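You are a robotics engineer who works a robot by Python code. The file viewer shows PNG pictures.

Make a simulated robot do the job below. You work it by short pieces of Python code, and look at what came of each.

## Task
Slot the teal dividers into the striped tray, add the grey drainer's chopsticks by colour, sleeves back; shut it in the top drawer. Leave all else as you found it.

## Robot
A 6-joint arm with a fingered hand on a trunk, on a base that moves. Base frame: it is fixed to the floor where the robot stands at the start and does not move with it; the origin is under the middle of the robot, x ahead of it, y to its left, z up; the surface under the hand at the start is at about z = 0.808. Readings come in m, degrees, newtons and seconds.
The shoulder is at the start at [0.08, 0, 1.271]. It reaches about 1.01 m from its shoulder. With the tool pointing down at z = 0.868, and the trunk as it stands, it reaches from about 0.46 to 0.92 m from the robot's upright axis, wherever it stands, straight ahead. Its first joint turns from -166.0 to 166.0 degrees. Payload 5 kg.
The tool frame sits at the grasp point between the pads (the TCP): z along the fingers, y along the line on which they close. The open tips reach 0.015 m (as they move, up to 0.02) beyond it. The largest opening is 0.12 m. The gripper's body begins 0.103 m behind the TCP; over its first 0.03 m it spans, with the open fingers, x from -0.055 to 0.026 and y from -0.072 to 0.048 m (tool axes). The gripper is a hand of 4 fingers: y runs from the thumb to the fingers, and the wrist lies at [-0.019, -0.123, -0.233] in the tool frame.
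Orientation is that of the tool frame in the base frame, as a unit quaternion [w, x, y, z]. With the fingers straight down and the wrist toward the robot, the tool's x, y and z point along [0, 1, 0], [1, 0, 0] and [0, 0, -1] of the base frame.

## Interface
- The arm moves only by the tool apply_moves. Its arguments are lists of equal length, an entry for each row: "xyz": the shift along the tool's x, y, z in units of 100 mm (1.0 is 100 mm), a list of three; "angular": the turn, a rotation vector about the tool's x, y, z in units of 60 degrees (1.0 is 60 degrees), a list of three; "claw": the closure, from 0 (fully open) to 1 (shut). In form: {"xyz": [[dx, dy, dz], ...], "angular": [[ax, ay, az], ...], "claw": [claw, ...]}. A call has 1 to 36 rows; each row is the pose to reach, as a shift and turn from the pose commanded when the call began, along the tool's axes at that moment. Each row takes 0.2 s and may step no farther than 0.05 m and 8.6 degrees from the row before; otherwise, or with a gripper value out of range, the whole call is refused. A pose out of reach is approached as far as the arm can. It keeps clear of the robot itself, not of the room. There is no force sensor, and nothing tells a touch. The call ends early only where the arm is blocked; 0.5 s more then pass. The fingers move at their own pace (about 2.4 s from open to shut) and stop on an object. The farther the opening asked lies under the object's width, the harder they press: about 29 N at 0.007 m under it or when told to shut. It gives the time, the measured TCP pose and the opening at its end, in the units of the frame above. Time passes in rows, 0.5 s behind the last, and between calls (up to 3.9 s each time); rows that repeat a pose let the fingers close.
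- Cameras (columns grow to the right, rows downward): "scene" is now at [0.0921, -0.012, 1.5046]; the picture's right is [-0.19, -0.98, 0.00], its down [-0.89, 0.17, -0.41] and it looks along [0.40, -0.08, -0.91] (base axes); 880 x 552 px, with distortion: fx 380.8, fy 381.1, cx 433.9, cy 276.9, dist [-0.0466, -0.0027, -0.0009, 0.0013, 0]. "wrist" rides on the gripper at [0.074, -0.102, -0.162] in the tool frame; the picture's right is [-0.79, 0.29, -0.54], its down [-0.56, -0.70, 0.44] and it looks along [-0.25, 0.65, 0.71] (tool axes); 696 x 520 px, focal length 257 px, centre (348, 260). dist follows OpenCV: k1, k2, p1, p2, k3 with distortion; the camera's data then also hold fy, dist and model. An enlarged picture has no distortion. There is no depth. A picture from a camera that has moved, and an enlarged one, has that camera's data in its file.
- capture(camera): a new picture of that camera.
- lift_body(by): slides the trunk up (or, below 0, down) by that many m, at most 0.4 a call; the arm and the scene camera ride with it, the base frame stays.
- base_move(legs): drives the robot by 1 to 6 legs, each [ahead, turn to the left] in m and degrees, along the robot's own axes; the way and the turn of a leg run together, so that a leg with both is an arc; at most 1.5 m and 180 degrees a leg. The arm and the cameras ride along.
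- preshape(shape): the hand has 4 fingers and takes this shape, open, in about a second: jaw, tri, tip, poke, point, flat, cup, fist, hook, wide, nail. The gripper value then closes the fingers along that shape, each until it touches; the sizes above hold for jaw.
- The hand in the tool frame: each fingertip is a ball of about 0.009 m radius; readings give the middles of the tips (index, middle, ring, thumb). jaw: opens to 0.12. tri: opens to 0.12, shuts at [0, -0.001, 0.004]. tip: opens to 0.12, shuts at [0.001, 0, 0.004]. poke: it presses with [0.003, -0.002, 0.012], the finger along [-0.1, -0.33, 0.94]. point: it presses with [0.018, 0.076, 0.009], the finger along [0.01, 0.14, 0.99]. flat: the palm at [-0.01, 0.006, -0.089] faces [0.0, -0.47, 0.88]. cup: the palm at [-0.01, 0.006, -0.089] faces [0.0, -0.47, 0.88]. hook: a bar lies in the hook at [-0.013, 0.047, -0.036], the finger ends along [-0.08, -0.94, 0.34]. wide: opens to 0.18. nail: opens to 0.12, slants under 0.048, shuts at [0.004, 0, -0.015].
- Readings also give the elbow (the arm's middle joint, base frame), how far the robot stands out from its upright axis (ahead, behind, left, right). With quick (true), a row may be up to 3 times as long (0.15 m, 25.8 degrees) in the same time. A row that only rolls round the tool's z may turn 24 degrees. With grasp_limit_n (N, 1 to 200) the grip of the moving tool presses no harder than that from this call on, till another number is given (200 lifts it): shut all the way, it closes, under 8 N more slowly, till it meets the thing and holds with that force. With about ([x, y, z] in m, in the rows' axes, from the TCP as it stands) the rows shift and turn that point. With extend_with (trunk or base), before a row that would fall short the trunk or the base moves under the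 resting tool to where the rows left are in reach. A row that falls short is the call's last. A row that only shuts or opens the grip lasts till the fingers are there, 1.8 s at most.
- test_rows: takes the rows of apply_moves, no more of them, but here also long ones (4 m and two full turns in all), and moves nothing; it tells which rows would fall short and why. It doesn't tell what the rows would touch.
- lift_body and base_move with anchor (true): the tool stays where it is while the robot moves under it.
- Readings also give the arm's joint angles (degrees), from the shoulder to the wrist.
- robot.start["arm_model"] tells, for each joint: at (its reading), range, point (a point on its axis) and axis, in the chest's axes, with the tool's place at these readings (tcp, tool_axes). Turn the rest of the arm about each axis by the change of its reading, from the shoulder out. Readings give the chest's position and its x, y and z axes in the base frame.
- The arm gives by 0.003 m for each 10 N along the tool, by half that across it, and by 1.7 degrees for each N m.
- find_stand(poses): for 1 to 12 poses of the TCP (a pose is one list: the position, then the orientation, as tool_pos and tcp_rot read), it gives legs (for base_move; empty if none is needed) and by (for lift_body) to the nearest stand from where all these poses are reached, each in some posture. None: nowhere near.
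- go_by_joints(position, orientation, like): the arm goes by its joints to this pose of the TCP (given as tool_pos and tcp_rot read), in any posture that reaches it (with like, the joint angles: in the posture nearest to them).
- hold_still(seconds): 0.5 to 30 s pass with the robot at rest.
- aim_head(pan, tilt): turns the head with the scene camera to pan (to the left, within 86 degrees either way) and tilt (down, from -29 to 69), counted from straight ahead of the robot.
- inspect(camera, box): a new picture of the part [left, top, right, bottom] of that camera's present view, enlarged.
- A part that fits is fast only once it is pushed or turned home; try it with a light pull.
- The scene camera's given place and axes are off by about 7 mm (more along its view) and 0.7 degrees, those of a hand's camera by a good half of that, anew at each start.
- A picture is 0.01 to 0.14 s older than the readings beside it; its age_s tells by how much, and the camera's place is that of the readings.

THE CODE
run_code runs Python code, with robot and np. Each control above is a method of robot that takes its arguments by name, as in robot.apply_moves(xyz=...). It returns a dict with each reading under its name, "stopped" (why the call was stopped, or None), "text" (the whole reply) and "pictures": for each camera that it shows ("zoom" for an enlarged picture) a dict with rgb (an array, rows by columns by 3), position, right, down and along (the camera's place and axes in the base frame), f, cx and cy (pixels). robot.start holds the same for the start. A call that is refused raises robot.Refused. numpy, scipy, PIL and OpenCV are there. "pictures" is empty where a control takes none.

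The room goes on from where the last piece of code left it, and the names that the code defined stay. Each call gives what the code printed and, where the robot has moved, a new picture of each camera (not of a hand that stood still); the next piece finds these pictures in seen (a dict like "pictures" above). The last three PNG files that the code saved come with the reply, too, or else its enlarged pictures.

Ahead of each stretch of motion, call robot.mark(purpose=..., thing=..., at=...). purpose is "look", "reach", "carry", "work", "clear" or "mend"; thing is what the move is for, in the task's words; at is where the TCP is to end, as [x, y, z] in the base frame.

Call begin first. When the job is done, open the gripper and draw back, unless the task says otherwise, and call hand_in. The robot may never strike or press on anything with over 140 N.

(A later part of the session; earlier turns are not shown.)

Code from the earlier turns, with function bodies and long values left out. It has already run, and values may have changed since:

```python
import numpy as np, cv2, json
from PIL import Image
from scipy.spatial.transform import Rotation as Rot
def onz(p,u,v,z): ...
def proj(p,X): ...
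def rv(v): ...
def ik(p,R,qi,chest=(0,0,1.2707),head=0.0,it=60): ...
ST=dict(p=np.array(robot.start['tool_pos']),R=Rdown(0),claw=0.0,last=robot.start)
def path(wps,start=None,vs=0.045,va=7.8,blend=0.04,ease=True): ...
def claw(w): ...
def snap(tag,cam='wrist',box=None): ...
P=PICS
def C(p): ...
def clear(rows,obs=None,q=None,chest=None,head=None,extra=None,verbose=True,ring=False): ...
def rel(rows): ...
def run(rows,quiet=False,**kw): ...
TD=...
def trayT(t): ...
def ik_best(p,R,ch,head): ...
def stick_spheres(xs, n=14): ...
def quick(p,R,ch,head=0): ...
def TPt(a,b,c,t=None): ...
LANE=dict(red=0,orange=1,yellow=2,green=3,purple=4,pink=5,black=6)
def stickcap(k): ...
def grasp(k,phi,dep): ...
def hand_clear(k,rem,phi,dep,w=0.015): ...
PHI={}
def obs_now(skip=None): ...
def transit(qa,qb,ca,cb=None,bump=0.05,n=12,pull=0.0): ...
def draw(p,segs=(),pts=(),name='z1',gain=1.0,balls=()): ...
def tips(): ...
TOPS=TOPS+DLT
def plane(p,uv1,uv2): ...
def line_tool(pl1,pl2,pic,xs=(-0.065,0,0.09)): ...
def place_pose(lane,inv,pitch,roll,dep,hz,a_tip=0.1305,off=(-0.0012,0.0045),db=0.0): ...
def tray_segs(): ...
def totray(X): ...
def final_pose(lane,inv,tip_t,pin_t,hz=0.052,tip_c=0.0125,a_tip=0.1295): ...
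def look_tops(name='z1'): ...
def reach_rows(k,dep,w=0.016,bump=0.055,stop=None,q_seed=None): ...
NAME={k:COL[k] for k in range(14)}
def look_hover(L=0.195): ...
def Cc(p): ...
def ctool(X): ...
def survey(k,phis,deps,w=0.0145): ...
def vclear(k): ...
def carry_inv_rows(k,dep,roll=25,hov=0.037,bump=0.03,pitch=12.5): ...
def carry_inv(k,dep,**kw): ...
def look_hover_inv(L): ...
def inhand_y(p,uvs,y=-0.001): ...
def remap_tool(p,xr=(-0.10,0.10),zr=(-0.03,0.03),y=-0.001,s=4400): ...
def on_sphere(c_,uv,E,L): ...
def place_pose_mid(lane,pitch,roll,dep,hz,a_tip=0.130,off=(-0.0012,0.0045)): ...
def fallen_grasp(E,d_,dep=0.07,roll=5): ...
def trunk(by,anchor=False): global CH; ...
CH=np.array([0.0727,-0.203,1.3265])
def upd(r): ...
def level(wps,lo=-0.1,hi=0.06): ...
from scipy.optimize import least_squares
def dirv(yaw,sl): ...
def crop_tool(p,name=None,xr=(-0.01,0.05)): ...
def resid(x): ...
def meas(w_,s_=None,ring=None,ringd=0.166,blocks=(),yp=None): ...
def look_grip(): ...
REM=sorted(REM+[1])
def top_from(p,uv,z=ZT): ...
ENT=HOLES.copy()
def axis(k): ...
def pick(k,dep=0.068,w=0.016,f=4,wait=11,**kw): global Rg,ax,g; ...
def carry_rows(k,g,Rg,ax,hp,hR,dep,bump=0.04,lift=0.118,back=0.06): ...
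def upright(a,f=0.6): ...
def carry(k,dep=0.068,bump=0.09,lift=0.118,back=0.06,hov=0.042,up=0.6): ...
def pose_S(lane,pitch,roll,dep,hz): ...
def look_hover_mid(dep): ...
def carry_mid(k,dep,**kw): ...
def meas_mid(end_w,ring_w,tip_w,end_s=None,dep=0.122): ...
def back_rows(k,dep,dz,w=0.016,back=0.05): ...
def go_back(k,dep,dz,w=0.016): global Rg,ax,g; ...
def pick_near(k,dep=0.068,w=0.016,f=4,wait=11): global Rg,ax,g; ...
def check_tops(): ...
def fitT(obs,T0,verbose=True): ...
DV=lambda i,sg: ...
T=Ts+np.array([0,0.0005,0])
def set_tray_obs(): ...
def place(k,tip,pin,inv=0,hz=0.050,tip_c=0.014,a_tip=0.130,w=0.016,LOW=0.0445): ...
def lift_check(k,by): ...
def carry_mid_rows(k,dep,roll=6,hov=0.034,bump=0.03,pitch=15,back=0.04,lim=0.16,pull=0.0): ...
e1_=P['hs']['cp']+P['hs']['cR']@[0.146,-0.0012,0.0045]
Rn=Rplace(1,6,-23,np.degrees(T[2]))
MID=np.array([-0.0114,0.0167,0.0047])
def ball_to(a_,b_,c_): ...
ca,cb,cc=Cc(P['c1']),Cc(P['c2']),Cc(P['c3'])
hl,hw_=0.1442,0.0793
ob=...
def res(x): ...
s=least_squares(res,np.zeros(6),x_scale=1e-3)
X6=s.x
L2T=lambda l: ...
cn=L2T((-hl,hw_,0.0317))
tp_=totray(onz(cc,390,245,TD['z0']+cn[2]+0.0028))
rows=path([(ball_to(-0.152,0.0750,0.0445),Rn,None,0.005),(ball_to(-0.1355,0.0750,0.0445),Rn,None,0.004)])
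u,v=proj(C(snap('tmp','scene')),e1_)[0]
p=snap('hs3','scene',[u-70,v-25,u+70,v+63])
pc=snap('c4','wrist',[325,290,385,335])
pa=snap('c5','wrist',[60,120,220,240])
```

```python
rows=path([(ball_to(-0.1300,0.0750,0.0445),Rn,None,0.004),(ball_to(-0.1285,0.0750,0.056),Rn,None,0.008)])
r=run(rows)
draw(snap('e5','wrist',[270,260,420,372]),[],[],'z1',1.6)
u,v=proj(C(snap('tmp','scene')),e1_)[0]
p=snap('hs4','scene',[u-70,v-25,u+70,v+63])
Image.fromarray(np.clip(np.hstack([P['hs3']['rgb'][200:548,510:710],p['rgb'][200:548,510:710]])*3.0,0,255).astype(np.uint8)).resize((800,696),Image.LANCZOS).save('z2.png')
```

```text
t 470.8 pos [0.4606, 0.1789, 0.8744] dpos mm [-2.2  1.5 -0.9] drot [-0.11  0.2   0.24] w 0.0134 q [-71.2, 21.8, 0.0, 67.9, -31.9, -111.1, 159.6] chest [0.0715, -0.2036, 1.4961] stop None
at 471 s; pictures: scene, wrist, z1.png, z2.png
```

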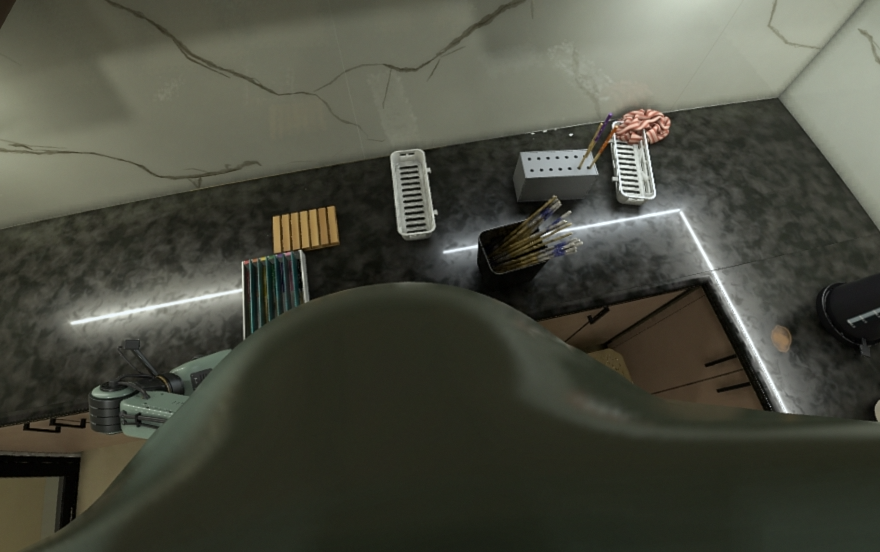

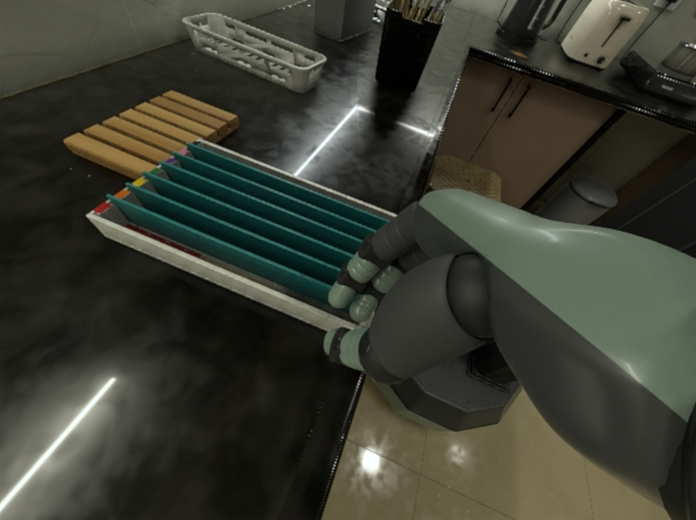

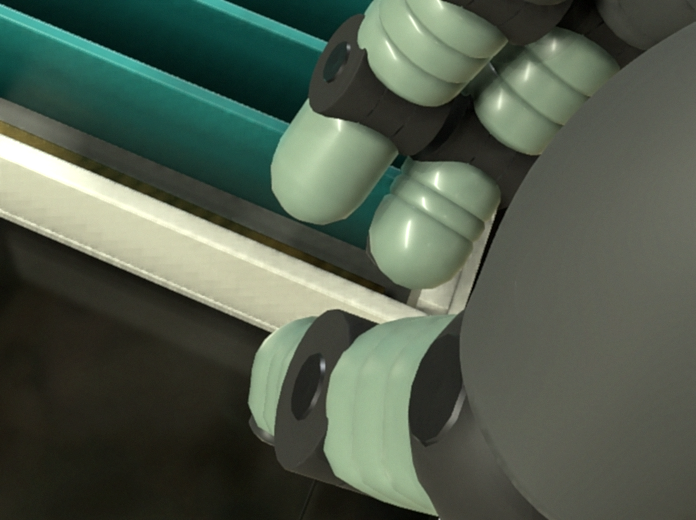

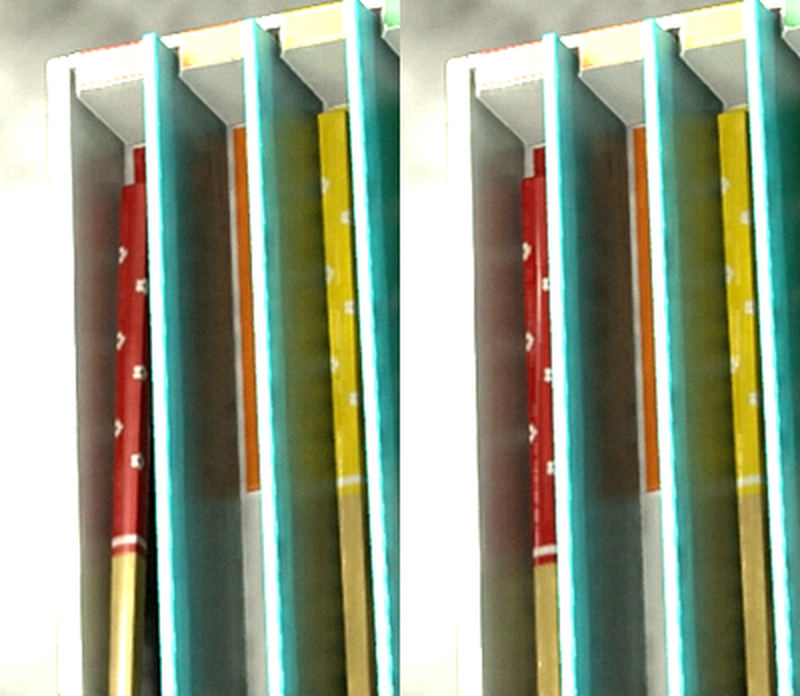

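```python
def back_rows(k,dep,dz,w=0.016,back=0.05,up=(0,-0.003,0.03),bump=0.02):
    g,Rg,ax=grasp(k,PHI[k],dep); hi=g-Rg[:,2]*back+[0,0,dz]
    up=ST['p']+np.array(up); qa,e,_=ik(up,ST['R'],ST['q'],ST['chest'],ST['head']); assert e<1e-3
    hi2=hi-Rg[:,2]*0.04
    qb,e,_=ik(hi2,Rg,[12,32,0,67,-80,-47,-15],ST['chest'],ST['head']); assert e<1e-3
    rows=path([(up,None,None,0.028)]+transit(qa,qb,ST['claw'],claw(w),bump=bump)+[(hi,Rg,claw(w),0.03)],vs=0.045,va=7.6)
    e,b,qs=clear(rows,obs=obs_now()); m=min(v[0] for v in b.values())
    for s in np.linspace(0,1,9):
        e2,b,_=clear([(hi-[0,0,dz*s],Rg,claw(w))],obs=obs_now(),q=qs[-1],chest=ST['chest']-[0,0,dz*s],verbose=False); m=min(m,min(v[0] for v in b.values()))
    print('least clearance',m,{n:v for n,v in b.items() if v[0]<0.03}); assert e<1e-3 and m>0.004
    return rows,g,Rg,ax
ZG=0.0028
rows,g,Rg,ax=back_rows(12,0.11,0.115,w=0.016,up=(0.02,-0.004,0.018),bump=0.03)
c2=ST['chest']-[0,0,0.115]; q__=ik_best(g,Rg,c2,ST['head'])
clear([(g-Rg[:,2]*s,Rg,claw(0.016)) for s in (0.05,0.03,0.015,0)],obs=obs_now(12),q=q__,chest=c2)
t=robot.test_rows(**rel(rows)); print(t['text'][:60]); assert t['text'].startswith('every row')
robot.mark(purpose='reach',thing='upside-down chopstick in the grey drainer',at=[float(x) for x in g])
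run(rows); trunk(-0.115); look_tops('z1')
p=snap('nw','wrist',[200,255,420,440]); draw(p,[(TOPS[j],ENT[j]) for j in REM],[TOPS[j] for j in REM],'z2',1.3,tips())
```

```text
n 28 ikerr 0.0 limit margin 3.5 qend [ 23.  33.   0.  51. -96. -39.   8.] maxstep 7.6 {'tray': (0.0118, 0, 7), 'st12': (0.038, 27, 0)}
least clearance 0.0118 {'holder': (0.0177, 0, 'arm8'), 'drainer': (0.0168, 0, 25)}
n 4 ikerr 0.0 limit margin 43.3 qend [  28.   36.    0.   45. -102.  -35.   14.] maxstep 2.1 {'holder': (0.0173, 3, 'arm9'), 'drainer': (0.0162, 2, 25), 'hs0': (0.0344, 3, 33), 'hs1': (0.046, 3, 33), 'st6': (0.0189, 3, 7), 'st13': (0.0186, 3, 18)}
every row is in reach
fingertips at the last pose, as now be
t 476.8 pos [0.7459, -0.723, 1.0795] dpos mm [-2.5  1.2  0. ] drot [-0.04 -0.28 -0.11] w 0.0134 q [23.1, 32.3, 0.0, 52.0, -96.1, -38.9, 7.8] chest [0.0717, -0.204, 1.4961] stop None
t 478.7 pos [0.7462, -0.7222, 0.9635] dpos mm [-2.2  2.  -1. ] drot [0.22 0.04 0.  ] w 0.0134 q [23.1, 32.5, 0.0, 51.3, -96.6, -39.0, 8.3] chest [0.072, -0.2036, 1.3848] stop None
at 479 s; pictures: scene, wrist, z1.png, z2.png
```

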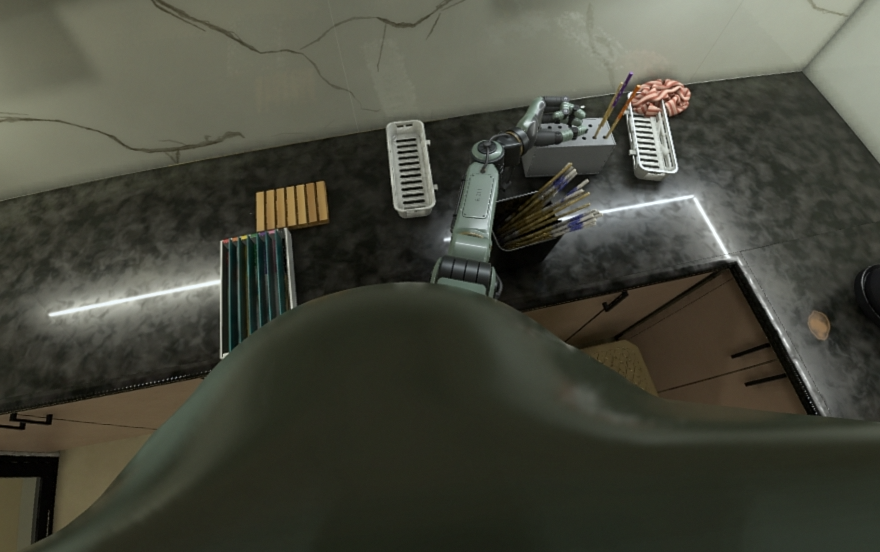

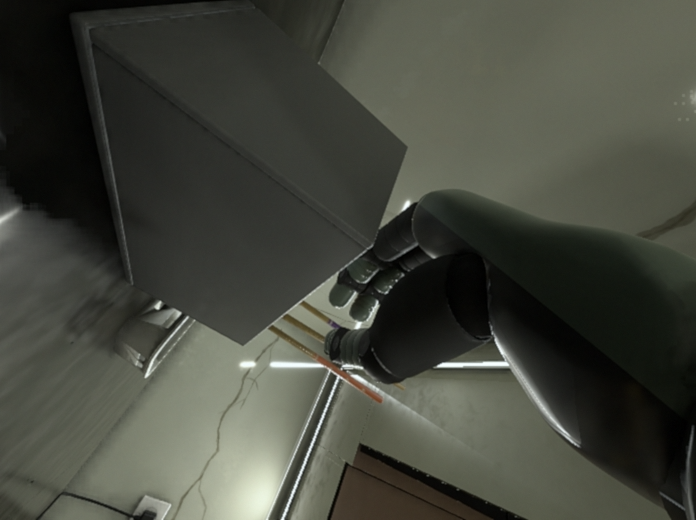

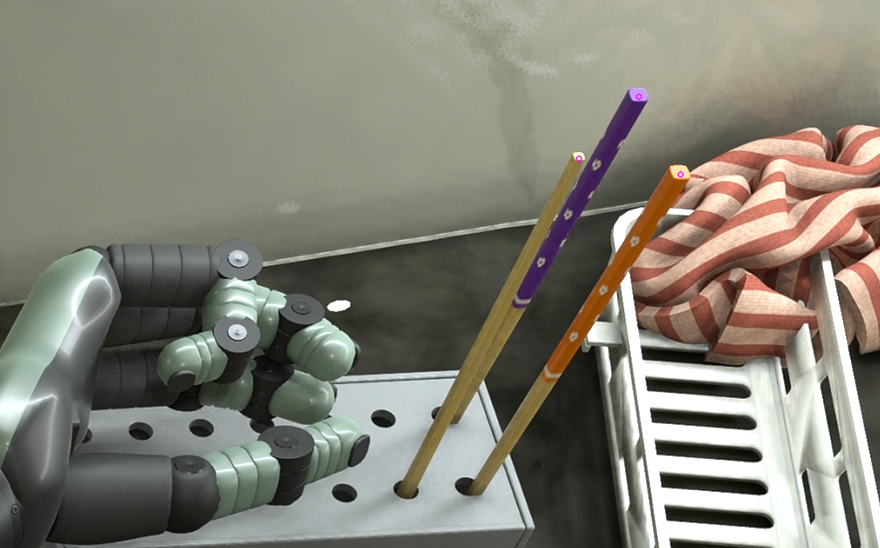

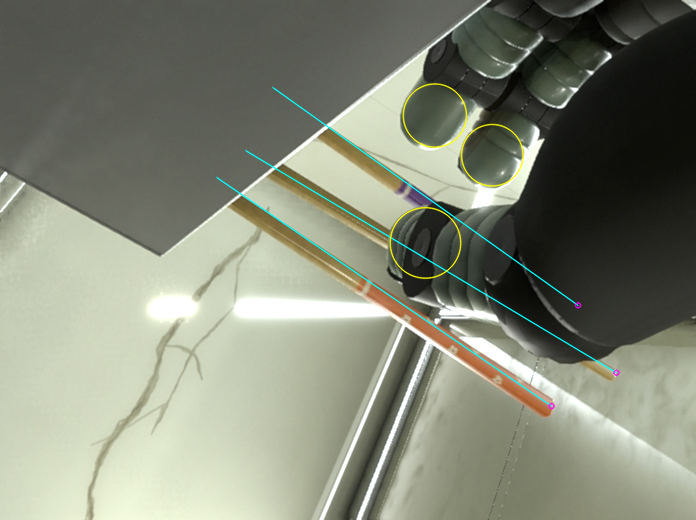

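```python
pick_near(12,dep=0.11,wait=13)
print(ST['p'],ST['mp'])
```

```text
n 5 ikerr 0.0 limit margin 43.3 qend [  28.   36.    0.   45. -102.  -35.   14.] maxstep 2.0 {'holder': (0.0173, 4, 'arm9'), 'drainer': (0.0162, 2, 25), 'hs0': (0.0344, 4, 33), 'hs1': (0.046, 4, 33), 'st6': (0.0189, 4, 7), 'st13': (0.0186, 4, 18)}
t 480.1 pos [0.736, -0.7728, 0.9647] dpos mm [-2.   0.3  0.3] drot [ 0.13  0.28 -0.11] w 0.0134 q [27.7, 35.8, 0.0, 45.5, -101.2, -34.8, 13.3] chest [0.0723, -0.2037, 1.3847] stop None
t 483.6 pos [0.736, -0.7726, 0.9648] dpos mm [-2.   0.5  0.4] drot [ 0.11  0.05 -0.11] w 0.0 q [27.7, 35.8, 0.0, 45.6, -101.2, -34.8, 13.3] chest [0.0723, -0.2036, 1.3847] stop None
[[0.0126, 0.0094, 0.0059], [-0.0112, 0.0092, 0.0048], [-0.0337, -0.0071, -0.0731], [0.0004, -0.0108, 0.0041]]
[ 0.738  -0.7731  0.9644] [ 0.736  -0.7726  0.9648]
at 484 s; pictures: scene, wrist, z1.png, z2.png
```

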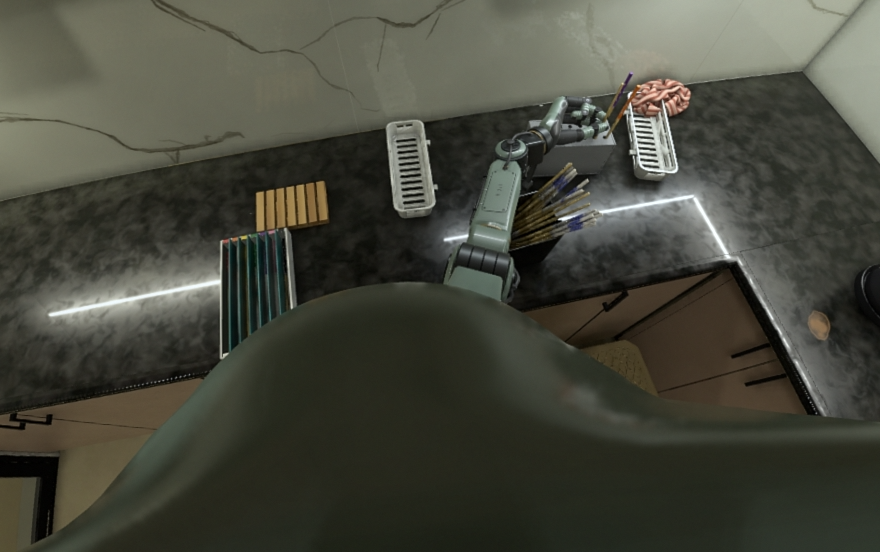

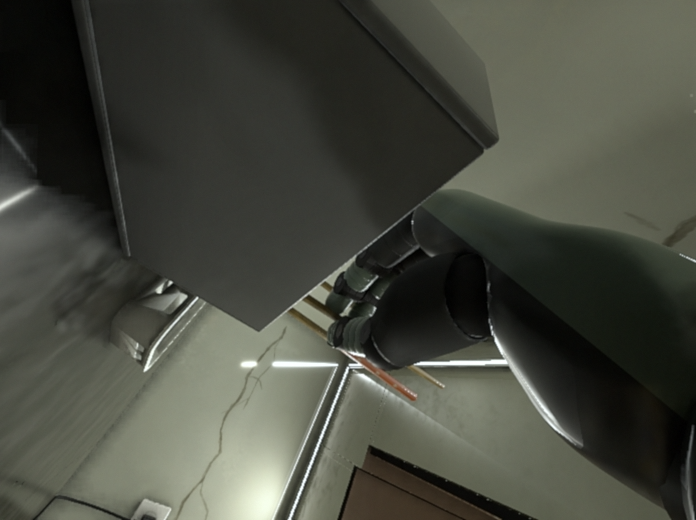

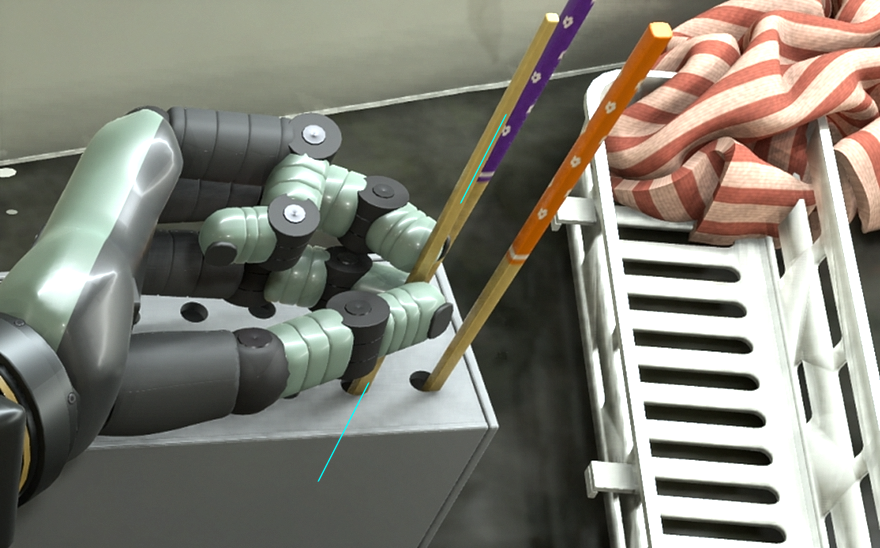

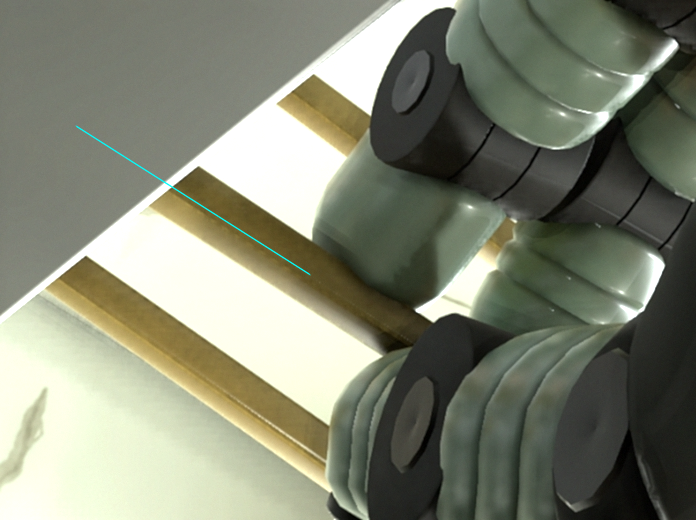

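```python
lift_check(12,0.135)
hp_,hR_=place_pose_mid(LANE['pink'],17,6,0.11,0.053)
robot.mark(purpose='carry',thing='pink chopstick to the pink lane of the tray',at=[float(x) for x in hp_])
r=trunk(0.135)
print(ST['last']['fingertips'],CH)
look_grip()
c0_=C(snap('tmp','scene')); u,v=proj(c0_,ST['mp'])[0]
p=snap('gl','scene',[u-70,v-60,u+70,v+90]); draw(p,[],[],'z3',1.3)
```

```text
least clearance on the lift 0.0161
t 485.9 pos [0.7355, -0.7717, 1.0986] dpos mm [-2.5  1.4 -0.8] drot [ 0.13  0.28 -0.11] w 0.0 q [27.7, 35.7, 0.0, 46.1, -100.5, -34.7, 12.4] chest [0.0718, -0.2047, 1.5173] stop None
[[0.012, 0.009, 0.0059], [-0.0109, 0.0096, 0.0052], [-0.0337, -0.0071, -0.0731], [0.0004, -0.0108, 0.0041]] [ 0.0727 -0.203   1.5165]
at 486 s; pictures: scene, wrist, z1.png, z2.png, z3.png
```

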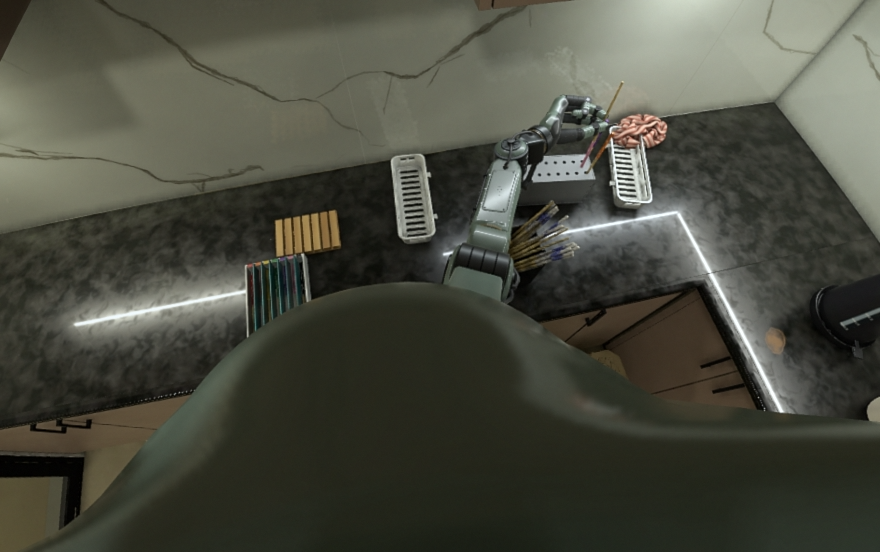

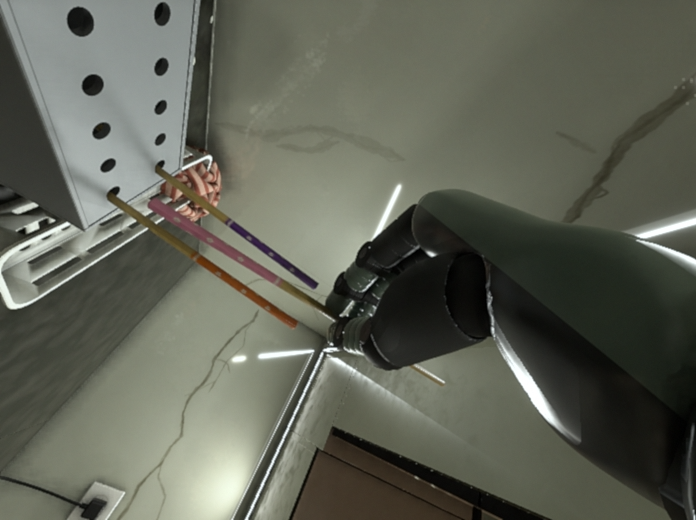

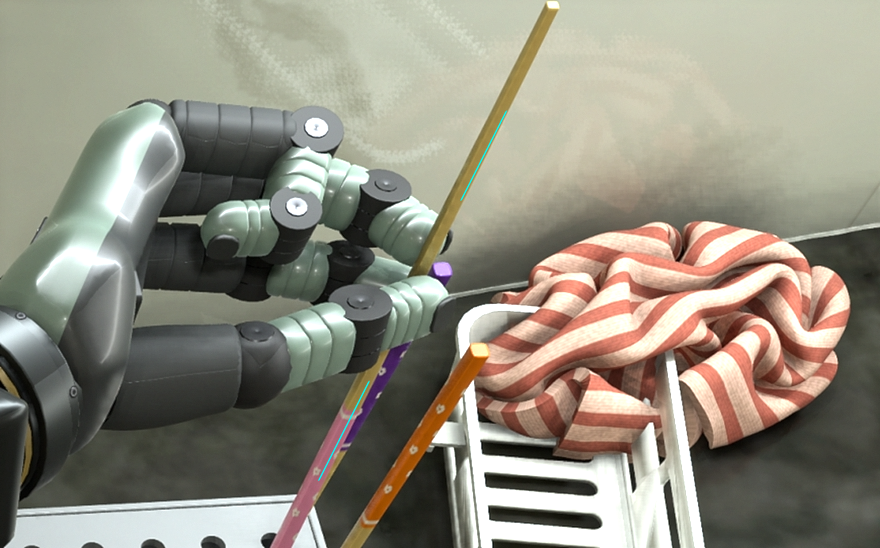

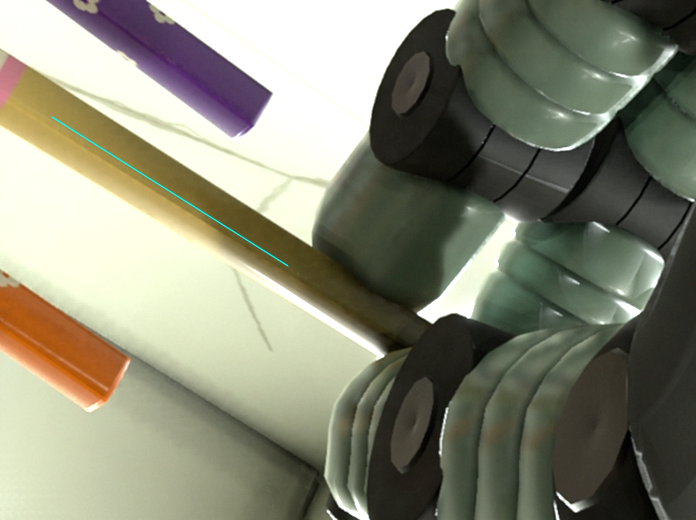

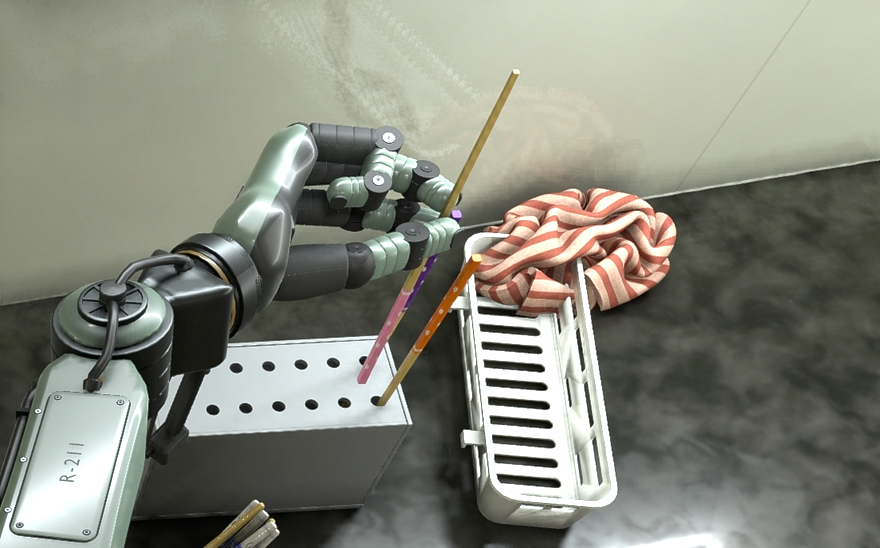

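```python
rows=carry_mid_rows(12,0.11,lim=0.2,pitch=17,back=0.045,hov=0.038,pull=0.05,bump=0.04)
e,b,qs=clear(rows,obs=obs_now(12),extra=stick_spheres(-0.11))
print(len(rows))
for p_,R_,c_ in rows: print(p_.round(3), R_[2].round(2))
```

```text
n 29 ikerr 0.0 limit margin 4.8 qend [ -51.   12.    0.   85.  -34. -109.  136.] maxstep 9.0 {'tray': (0.0151, 28, 36), 'drainer': (0.0209, 4, 49), 'hs0': (0.0386, 0, 34), 'st6': (0.0298, 0, 0), 'st13': (0.0271, 0, 49)}
29
[ 0.739 -0.766  1.099] [-1.   -0.02 -0.  ]
[ 0.743 -0.749  1.099] [-1.   -0.01 -0.  ]
[ 0.748 -0.723  1.098] [-1.    0.02 -0.03]
[ 0.753 -0.695  1.096] [-0.99  0.09 -0.1 ]
[ 0.757 -0.668  1.092] [-0.97  0.16 -0.18]
[ 0.759 -0.646  1.09 ] [-0.95  0.19 -0.26]
[ 0.761 -0.626  1.087] [-0.92  0.2  -0.33]
[ 0.762 -0.606  1.084] [-0.89  0.2  -0.41]
[ 0.763 -0.582  1.08 ] [-0.85  0.2  -0.49]
[ 0.764 -0.552  1.075] [-0.79  0.2  -0.58]
[ 0.764 -0.518  1.069] [-0.71  0.2  -0.67]
[ 0.763 -0.483  1.063] [-0.62  0.2  -0.75]
[ 0.761 -0.445  1.056] [-0.53  0.2  -0.82]
[ 0.757 -0.407  1.048] [-0.43  0.2  -0.88]
[ 0.753 -0.369  1.04 ] [-0.33  0.2  -0.92]
[ 0.746 -0.331  1.032] [-0.23  0.2  -0.95]
[ 0.739 -0.293  1.023] [-0.14  0.2  -0.97]
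[ 0.73  -0.255  1.014] [-0.05  0.2  -0.98]
[ 0.719 -0.219  1.005] [ 0.03  0.2  -0.98]
[ 0.707 -0.182  0.995] [ 0.11  0.2  -0.97]
[ 0.692 -0.147  0.985] [ 0.17  0.2  -0.97]
[ 0.676 -0.112  0.974] [ 0.22  0.19 -0.96]
[ 0.658 -0.079  0.964] [ 0.26  0.14 -0.95]
[ 0.636 -0.048  0.953] [ 0.29  0.08 -0.96]
[ 0.613 -0.018  0.942] [ 0.3   0.02 -0.95]
[0.586 0.009 0.931] [ 0.3  -0.04 -0.95]
[0.564 0.029 0.919] [ 0.3  -0.08 -0.95]
[0.554 0.038 0.909] [ 0.29 -0.1  -0.95]
[0.553 0.038 0.904] [ 0.29 -0.1  -0.95]
at 486 s; pictures: none, as the robot has not moved
```

```python
tr_=robot.test_rows(**rel(rows)); print(tr_['text'])
assert 'fall short' not in tr_['text'] or 'none' in tr_['text'].lower() or 'no row' in tr_['text'].lower()
```

```text
every row is in reach
fingertips at the last pose, as now bent (base frame): [[0.564, 0.031, 0.901], [0.542, 0.03, 0.895], [0.498, 0.04, 0.964], [0.552, 0.051, 0.901]]
at 486 s; pictures: scene, wrist
```

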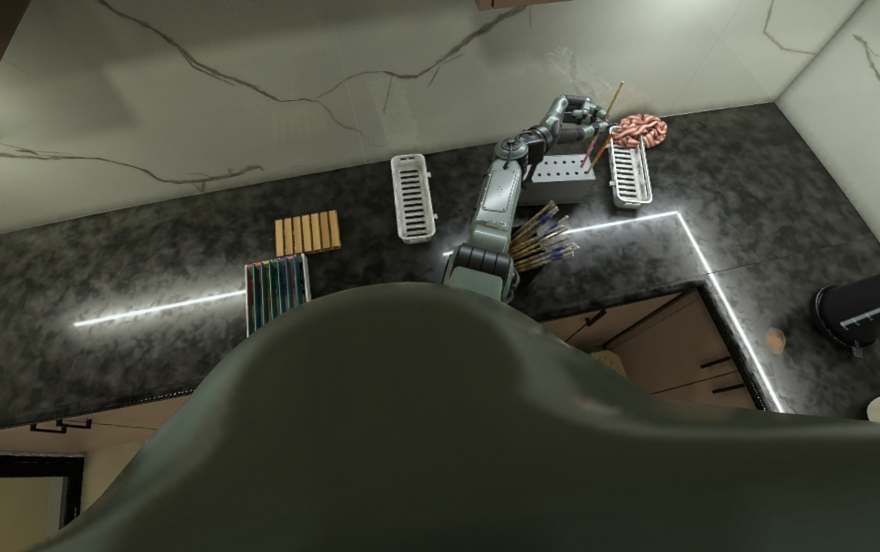

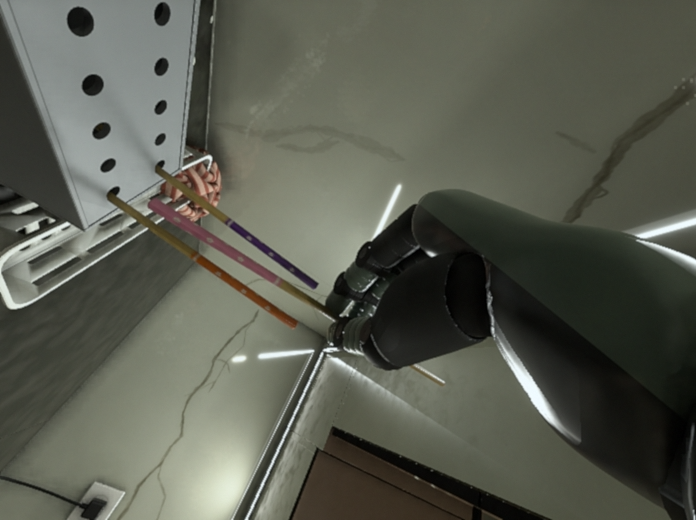

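```python
carry_mid(12,0.11,lim=0.2,pitch=17,back=0.045,hov=0.038,pull=0.05,bump=0.04)
```

```text
n 29 ikerr 0.0 limit margin 4.8 qend [ -51.   12.    0.   85.  -34. -109.  136.] maxstep 9.0 {'tray': (0.0151, 28, 36), 'drainer': (0.0209, 4, 49), 'hs0': (0.0386, 0, 34), 'st6': (0.0298, 0, 0), 'st13': (0.0271, 0, 49)}
t 492.0 pos [0.5501, 0.0389, 0.9035] dpos mm [-3.3  0.7 -0.6] drot [-0.32 -0.32  0.05] w 0.0 q [-51.8, 12.5, 0.0, 84.7, -34.1, -109.5, 136.6] chest [0.0717, -0.2042, 1.5173] stop None
[[0.0114, 0.0076, 0.0053], [-0.0109, 0.0096, 0.0052], [-0.0334, -0.0074, -0.0735], [0.0004, -0.0108, 0.0041]]
pred [[222. 158.]
 [633. 418.]] [[487. 295.]] [[447. 162.]]
at 492 s; pictures: scene, wrist, z1.png, z2.png, z3.png
```

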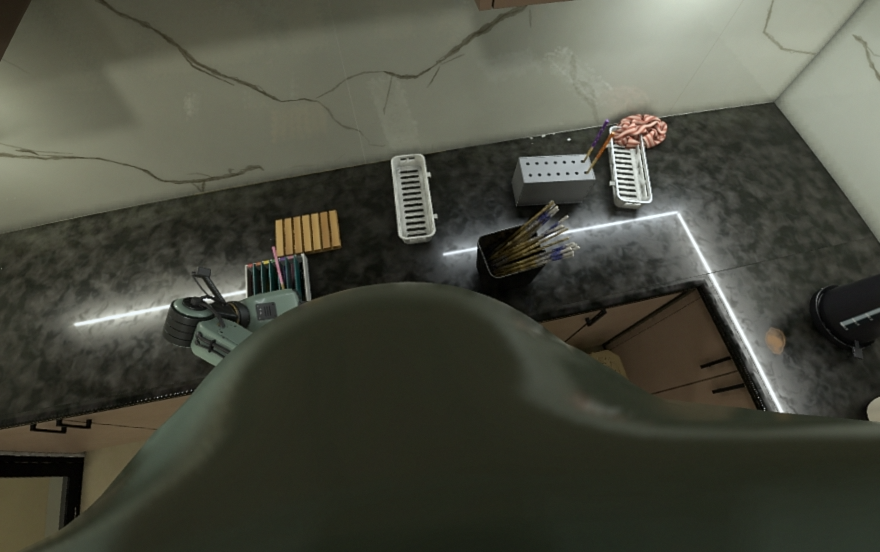

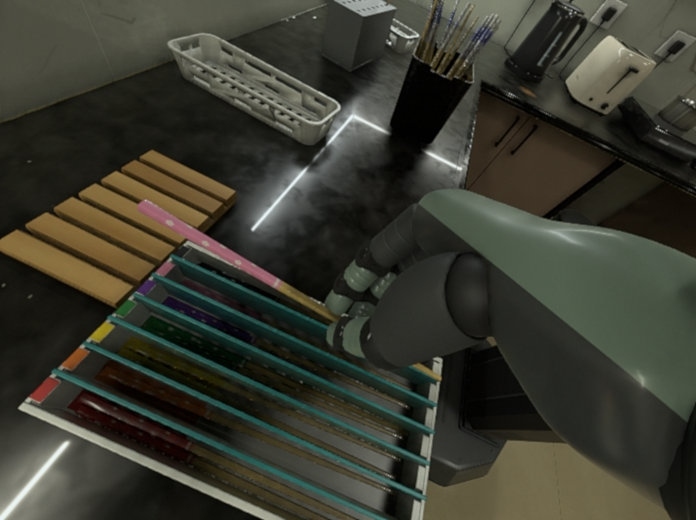

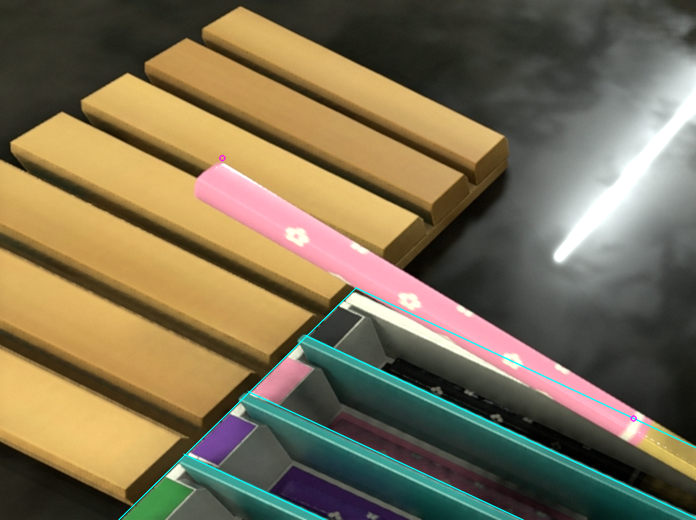

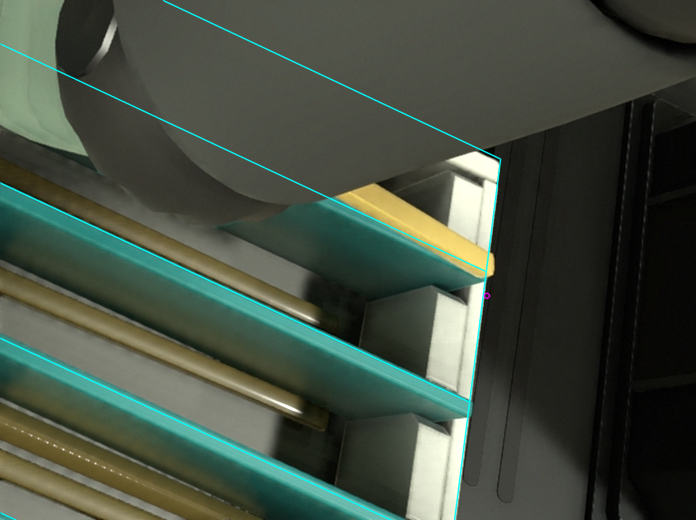

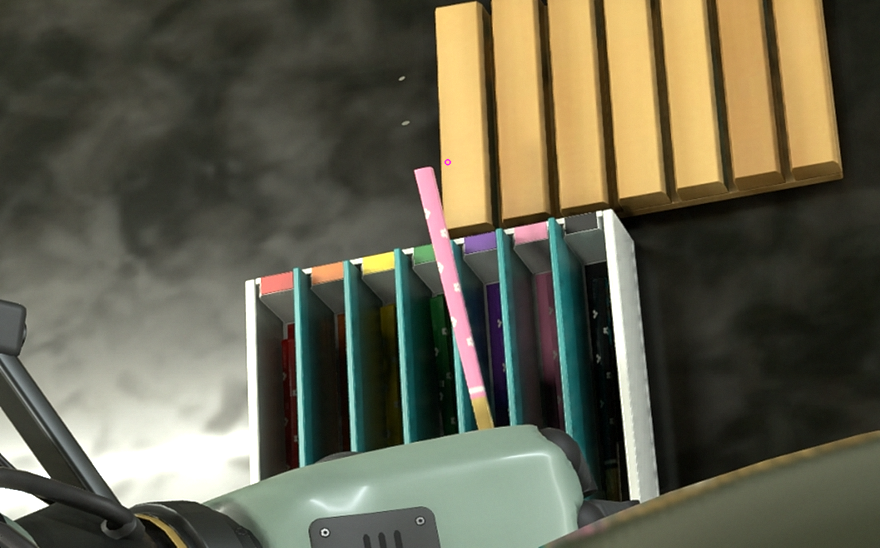

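```python
tip,pin=meas_mid([206,181],[634,428],[492,265],[424,170],dep=0.11)
fp,fR=final_pose(5,0,tip,pin,hz=0.05,tip_c=0.022,a_tip=0.125)
print(np.degrees(Rot.from_matrix(fR@ST['R'].T).as_rotvec()).round(1), fp, totray(fp+fR@(pin+(pin-tip)/np.linalg.norm(pin-tip)*0.15)))
print(ik(fp,fR,ST['q'],ST['chest'],ST['head']))
```

```text
x [ 0.1087 -0.0002  0.0049 -0.0459 -0.0021] sd [0.0004 0.0004 0.0006 0.0041 0.0066] res [-0.9  0.1  1.1  1.1  0.   0.4  1.1 -0.1  1.8 -2.1]
thin tip tray [-128.3  -49.7   58.1] sleeve end [119.5 -37.9 135.7] pin tool [ 0.  -0.2  4.9]
[ 0.7  2.5 -2.5] [0.5583 0.039  0.8636] [ 0.125  -0.0439  0.0886]
(array([ -49.6087,   14.7565,    0.    ,   75.6677,  -30.3652, -105.0174,  140.273 ]), np.float64(5.416794743571339e-09), array([[ 0.1525, -0.2078,  1.6216],
       [ 0.1525, -0.2078,  1.5166],
       [ 0.2501, -0.1058,  1.1328],
       [ 0.3255, -0.0271,  1.0948],
       [ 0.4854,  0.1399,  1.0966],
       [ 0.4978,  0.1035,  1.0381]]))
at 492 s; pictures: none, as the robot has not moved
```

```python
r=place(12,tip,pin,tip_c=0.022,a_tip=0.125)
```

```text
hz 0.0596 [ 0.8 -2.9 -2.4] [(-128, -49, 56), (-126, -46, 51), (-125, -44, 42), (-125, -44, 32), (-125, -44, 25), (-125, -44, 22)]
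n 8 ikerr 0.0 limit margin 5.9 qend [ -52.   12.    0.   80.  -34. -104.  143.] maxstep 2.2 {'counter': (0.0432, 7, 7), 'tray': (0.0047, 7, 7)}
t 494.7 pos [0.551, 0.0403, 0.8719] dpos mm [-3.9  1.2 -1.2] drot [0.11 0.22 0.25] w 0.0148 q [-52.1, 12.1, 0.0, 79.6, -33.3, -104.3, 143.3] chest [0.0716, -0.2042, 1.5173] stop None
at 495 s; pictures: scene, wrist, z3.png
```

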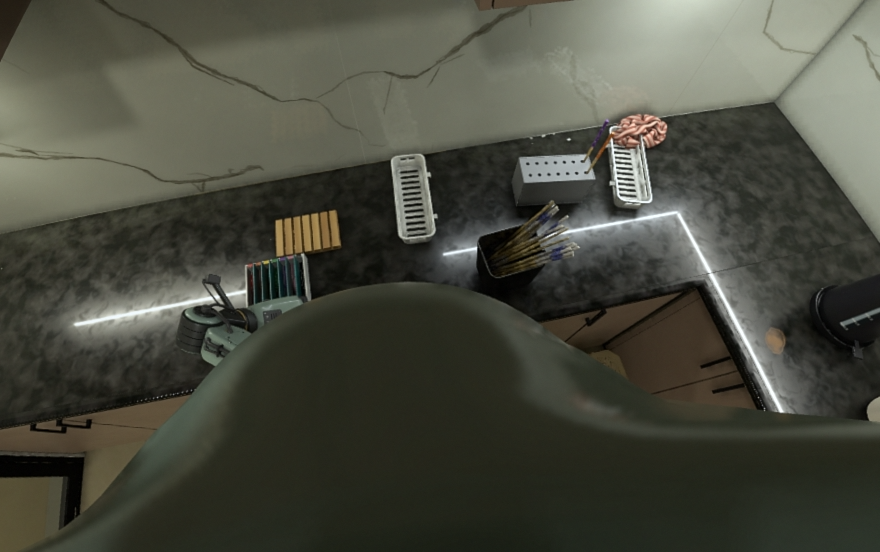

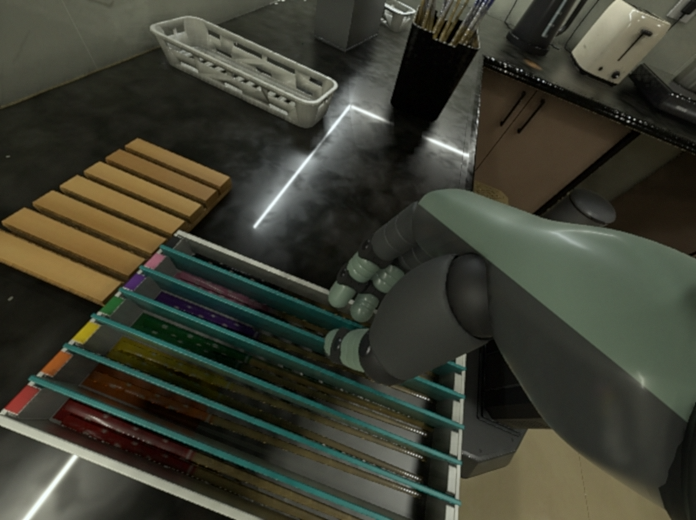

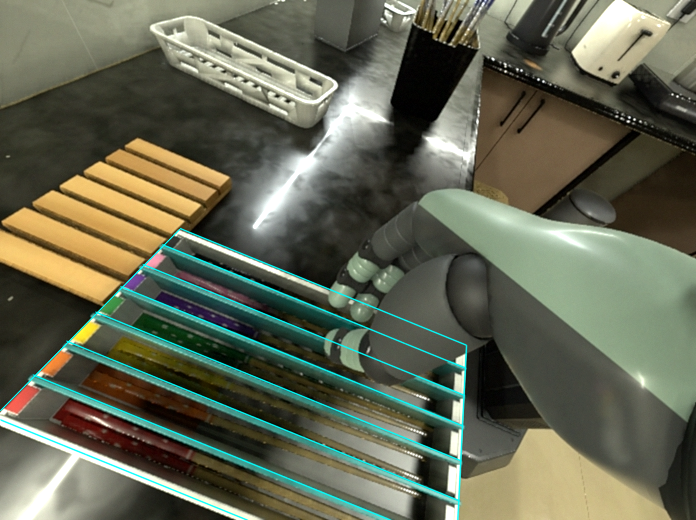

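```python
p=snap('a','wrist',[140,220,300,340]);draw(p,[],[],'z1',2.2)
p=snap('a','scene',[235,240,325,310]);draw(p,[],[],'z2',2.2)
print(REM)
```

```text
[6, 13]
at 495 s; pictures: z1.png, z2.png
```

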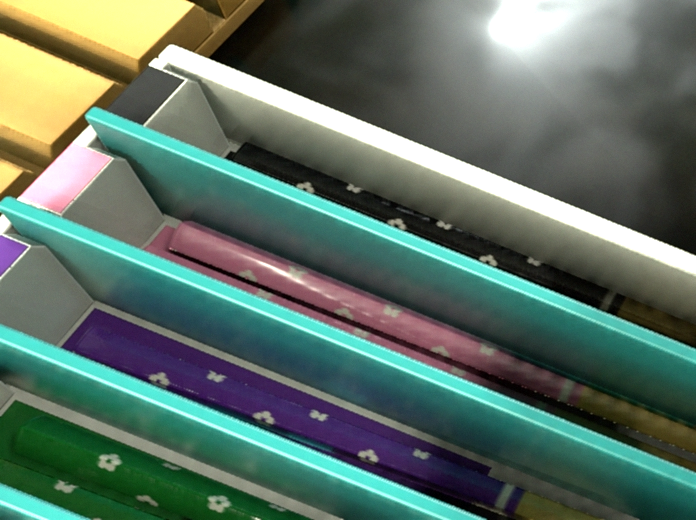

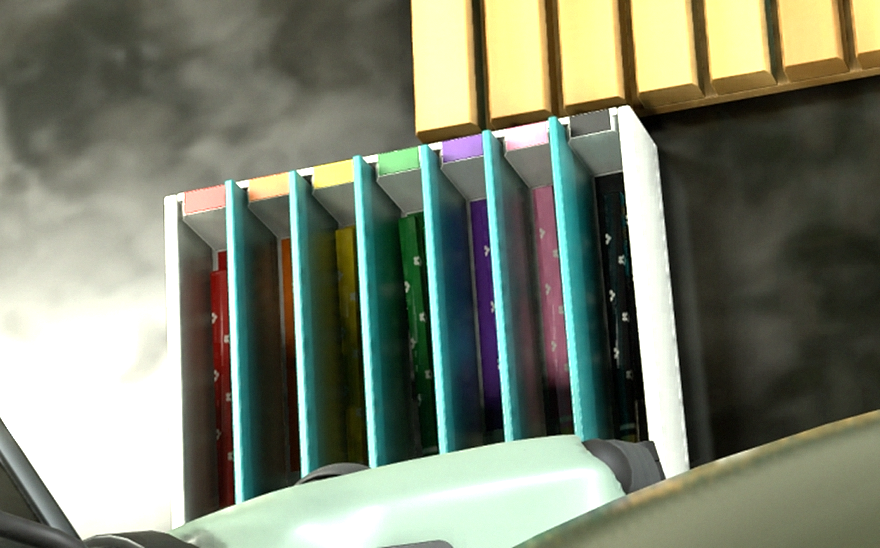

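```python
ZG=0.0032
for k in REM:
    print(k,NAME[k],TOPS[k],axis(k),'hand clear',[round(hand_clear(k,REM,-102,d,0.016),4) for d in (0.06,0.068)])
    try:
        rows,g_,Rg_,ax_=back_rows(k,0.068,0.19); print(len(rows))
        e,b,qs=clear([(g_-Rg_[:,2]*0.025,Rg_,claw(0.016)),(g_,Rg_,claw(0.016))],obs=obs_now(k),q=np.array([28,36,0,45,-102,-35,14.]),chest=ST['chest']-[0,0,0.19])
    except AssertionError as e: print('assert',e)
```

```text
6 purple [ 0.7624 -0.8114  1.0744] [-0.0448  0.0009  0.999 ] hand clear [np.float64(0.006), np.float64(0.0059)]
n 26 ikerr 0.0 limit margin 8.6 qend [ 25.  39.   0.  56. -86. -37.  -4.] maxstep 8.4 {'tray': (0.0122, 0, 7)}
least clearance 0.0122 {}
26
n 2 ikerr 0.0 limit margin 47.4 qend [ 29.  42.   0.  49. -89. -32.   1.] maxstep 3.5 {'holder': (0.0444, 0, 'arm7'), 'drainer': (0.0173, 1, 34), 'hs0': (0.0437, 1, 'arm9'), 'st13': (0.0069, 1, 19)}
13 orange [ 0.7223 -0.8071  1.0744] [-0.051  -0.02    0.9985] hand clear [np.float64(-0.0013), np.float64(-0.0012)]
n 26 ikerr 0.0 limit margin 8.7 qend [ 26.  32.   0.  69. -75. -37. -15.] maxstep 9.2 {'tray': (0.012, 0, 7)}
least clearance 0.012 {}
26
n 2 ikerr 0.0 limit margin 61.6 qend [ 31.  35.   0.  64. -76. -32. -13.] maxstep 2.9 {'holder': (0.026, 1, 34), 'hs0': (0.0235, 1, 32), 'hs1': (0.0374, 1, 33), 'st6': (-0.0006, 1, 9)}
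at 495 s; pictures: none, as the robot has not moved
```

```python
go_back(6,0.068,0.19)
print(check_tops())
p=snap('pw','wrist',[220,220,480,415]); draw(p,[(TOPS[j],ENT[j]) for j in REM],[],'z2',1.3)
```

```text
n 26 ikerr 0.0 limit margin 8.6 qend [ 25.  39.   0.  56. -86. -37.  -4.] maxstep 8.4 {'tray': (0.0122, 0, 7)}
least clearance 0.0122 {}
t 500.4 pos [0.7757, -0.7576, 1.1963] dpos mm [-1.4  1.9 -0.6] drot [ 0.11 -0.09  0.05] w 0.0151 q [24.8, 38.5, 0.0, 56.5, -85.1, -37.0, -4.4] chest [0.0717, -0.2045, 1.5173] stop None
t 503.2 pos [0.7745, -0.7567, 1.0062] dpos mm [-2.6  2.8 -0.7] drot [ 0.11 -0.09  0.05] w 0.0151 q [24.8, 38.4, 0.0, 56.6, -85.1, -37.0, -4.3] chest [0.0719, -0.2047, 1.3278] stop None
tops shift px {6: (-0.2, -0.3, 0.99), 13: (-0.1, -0.2, 0.99)}
True
at 503 s; pictures: scene, wrist, z1.png, zt.png, z2.png
```

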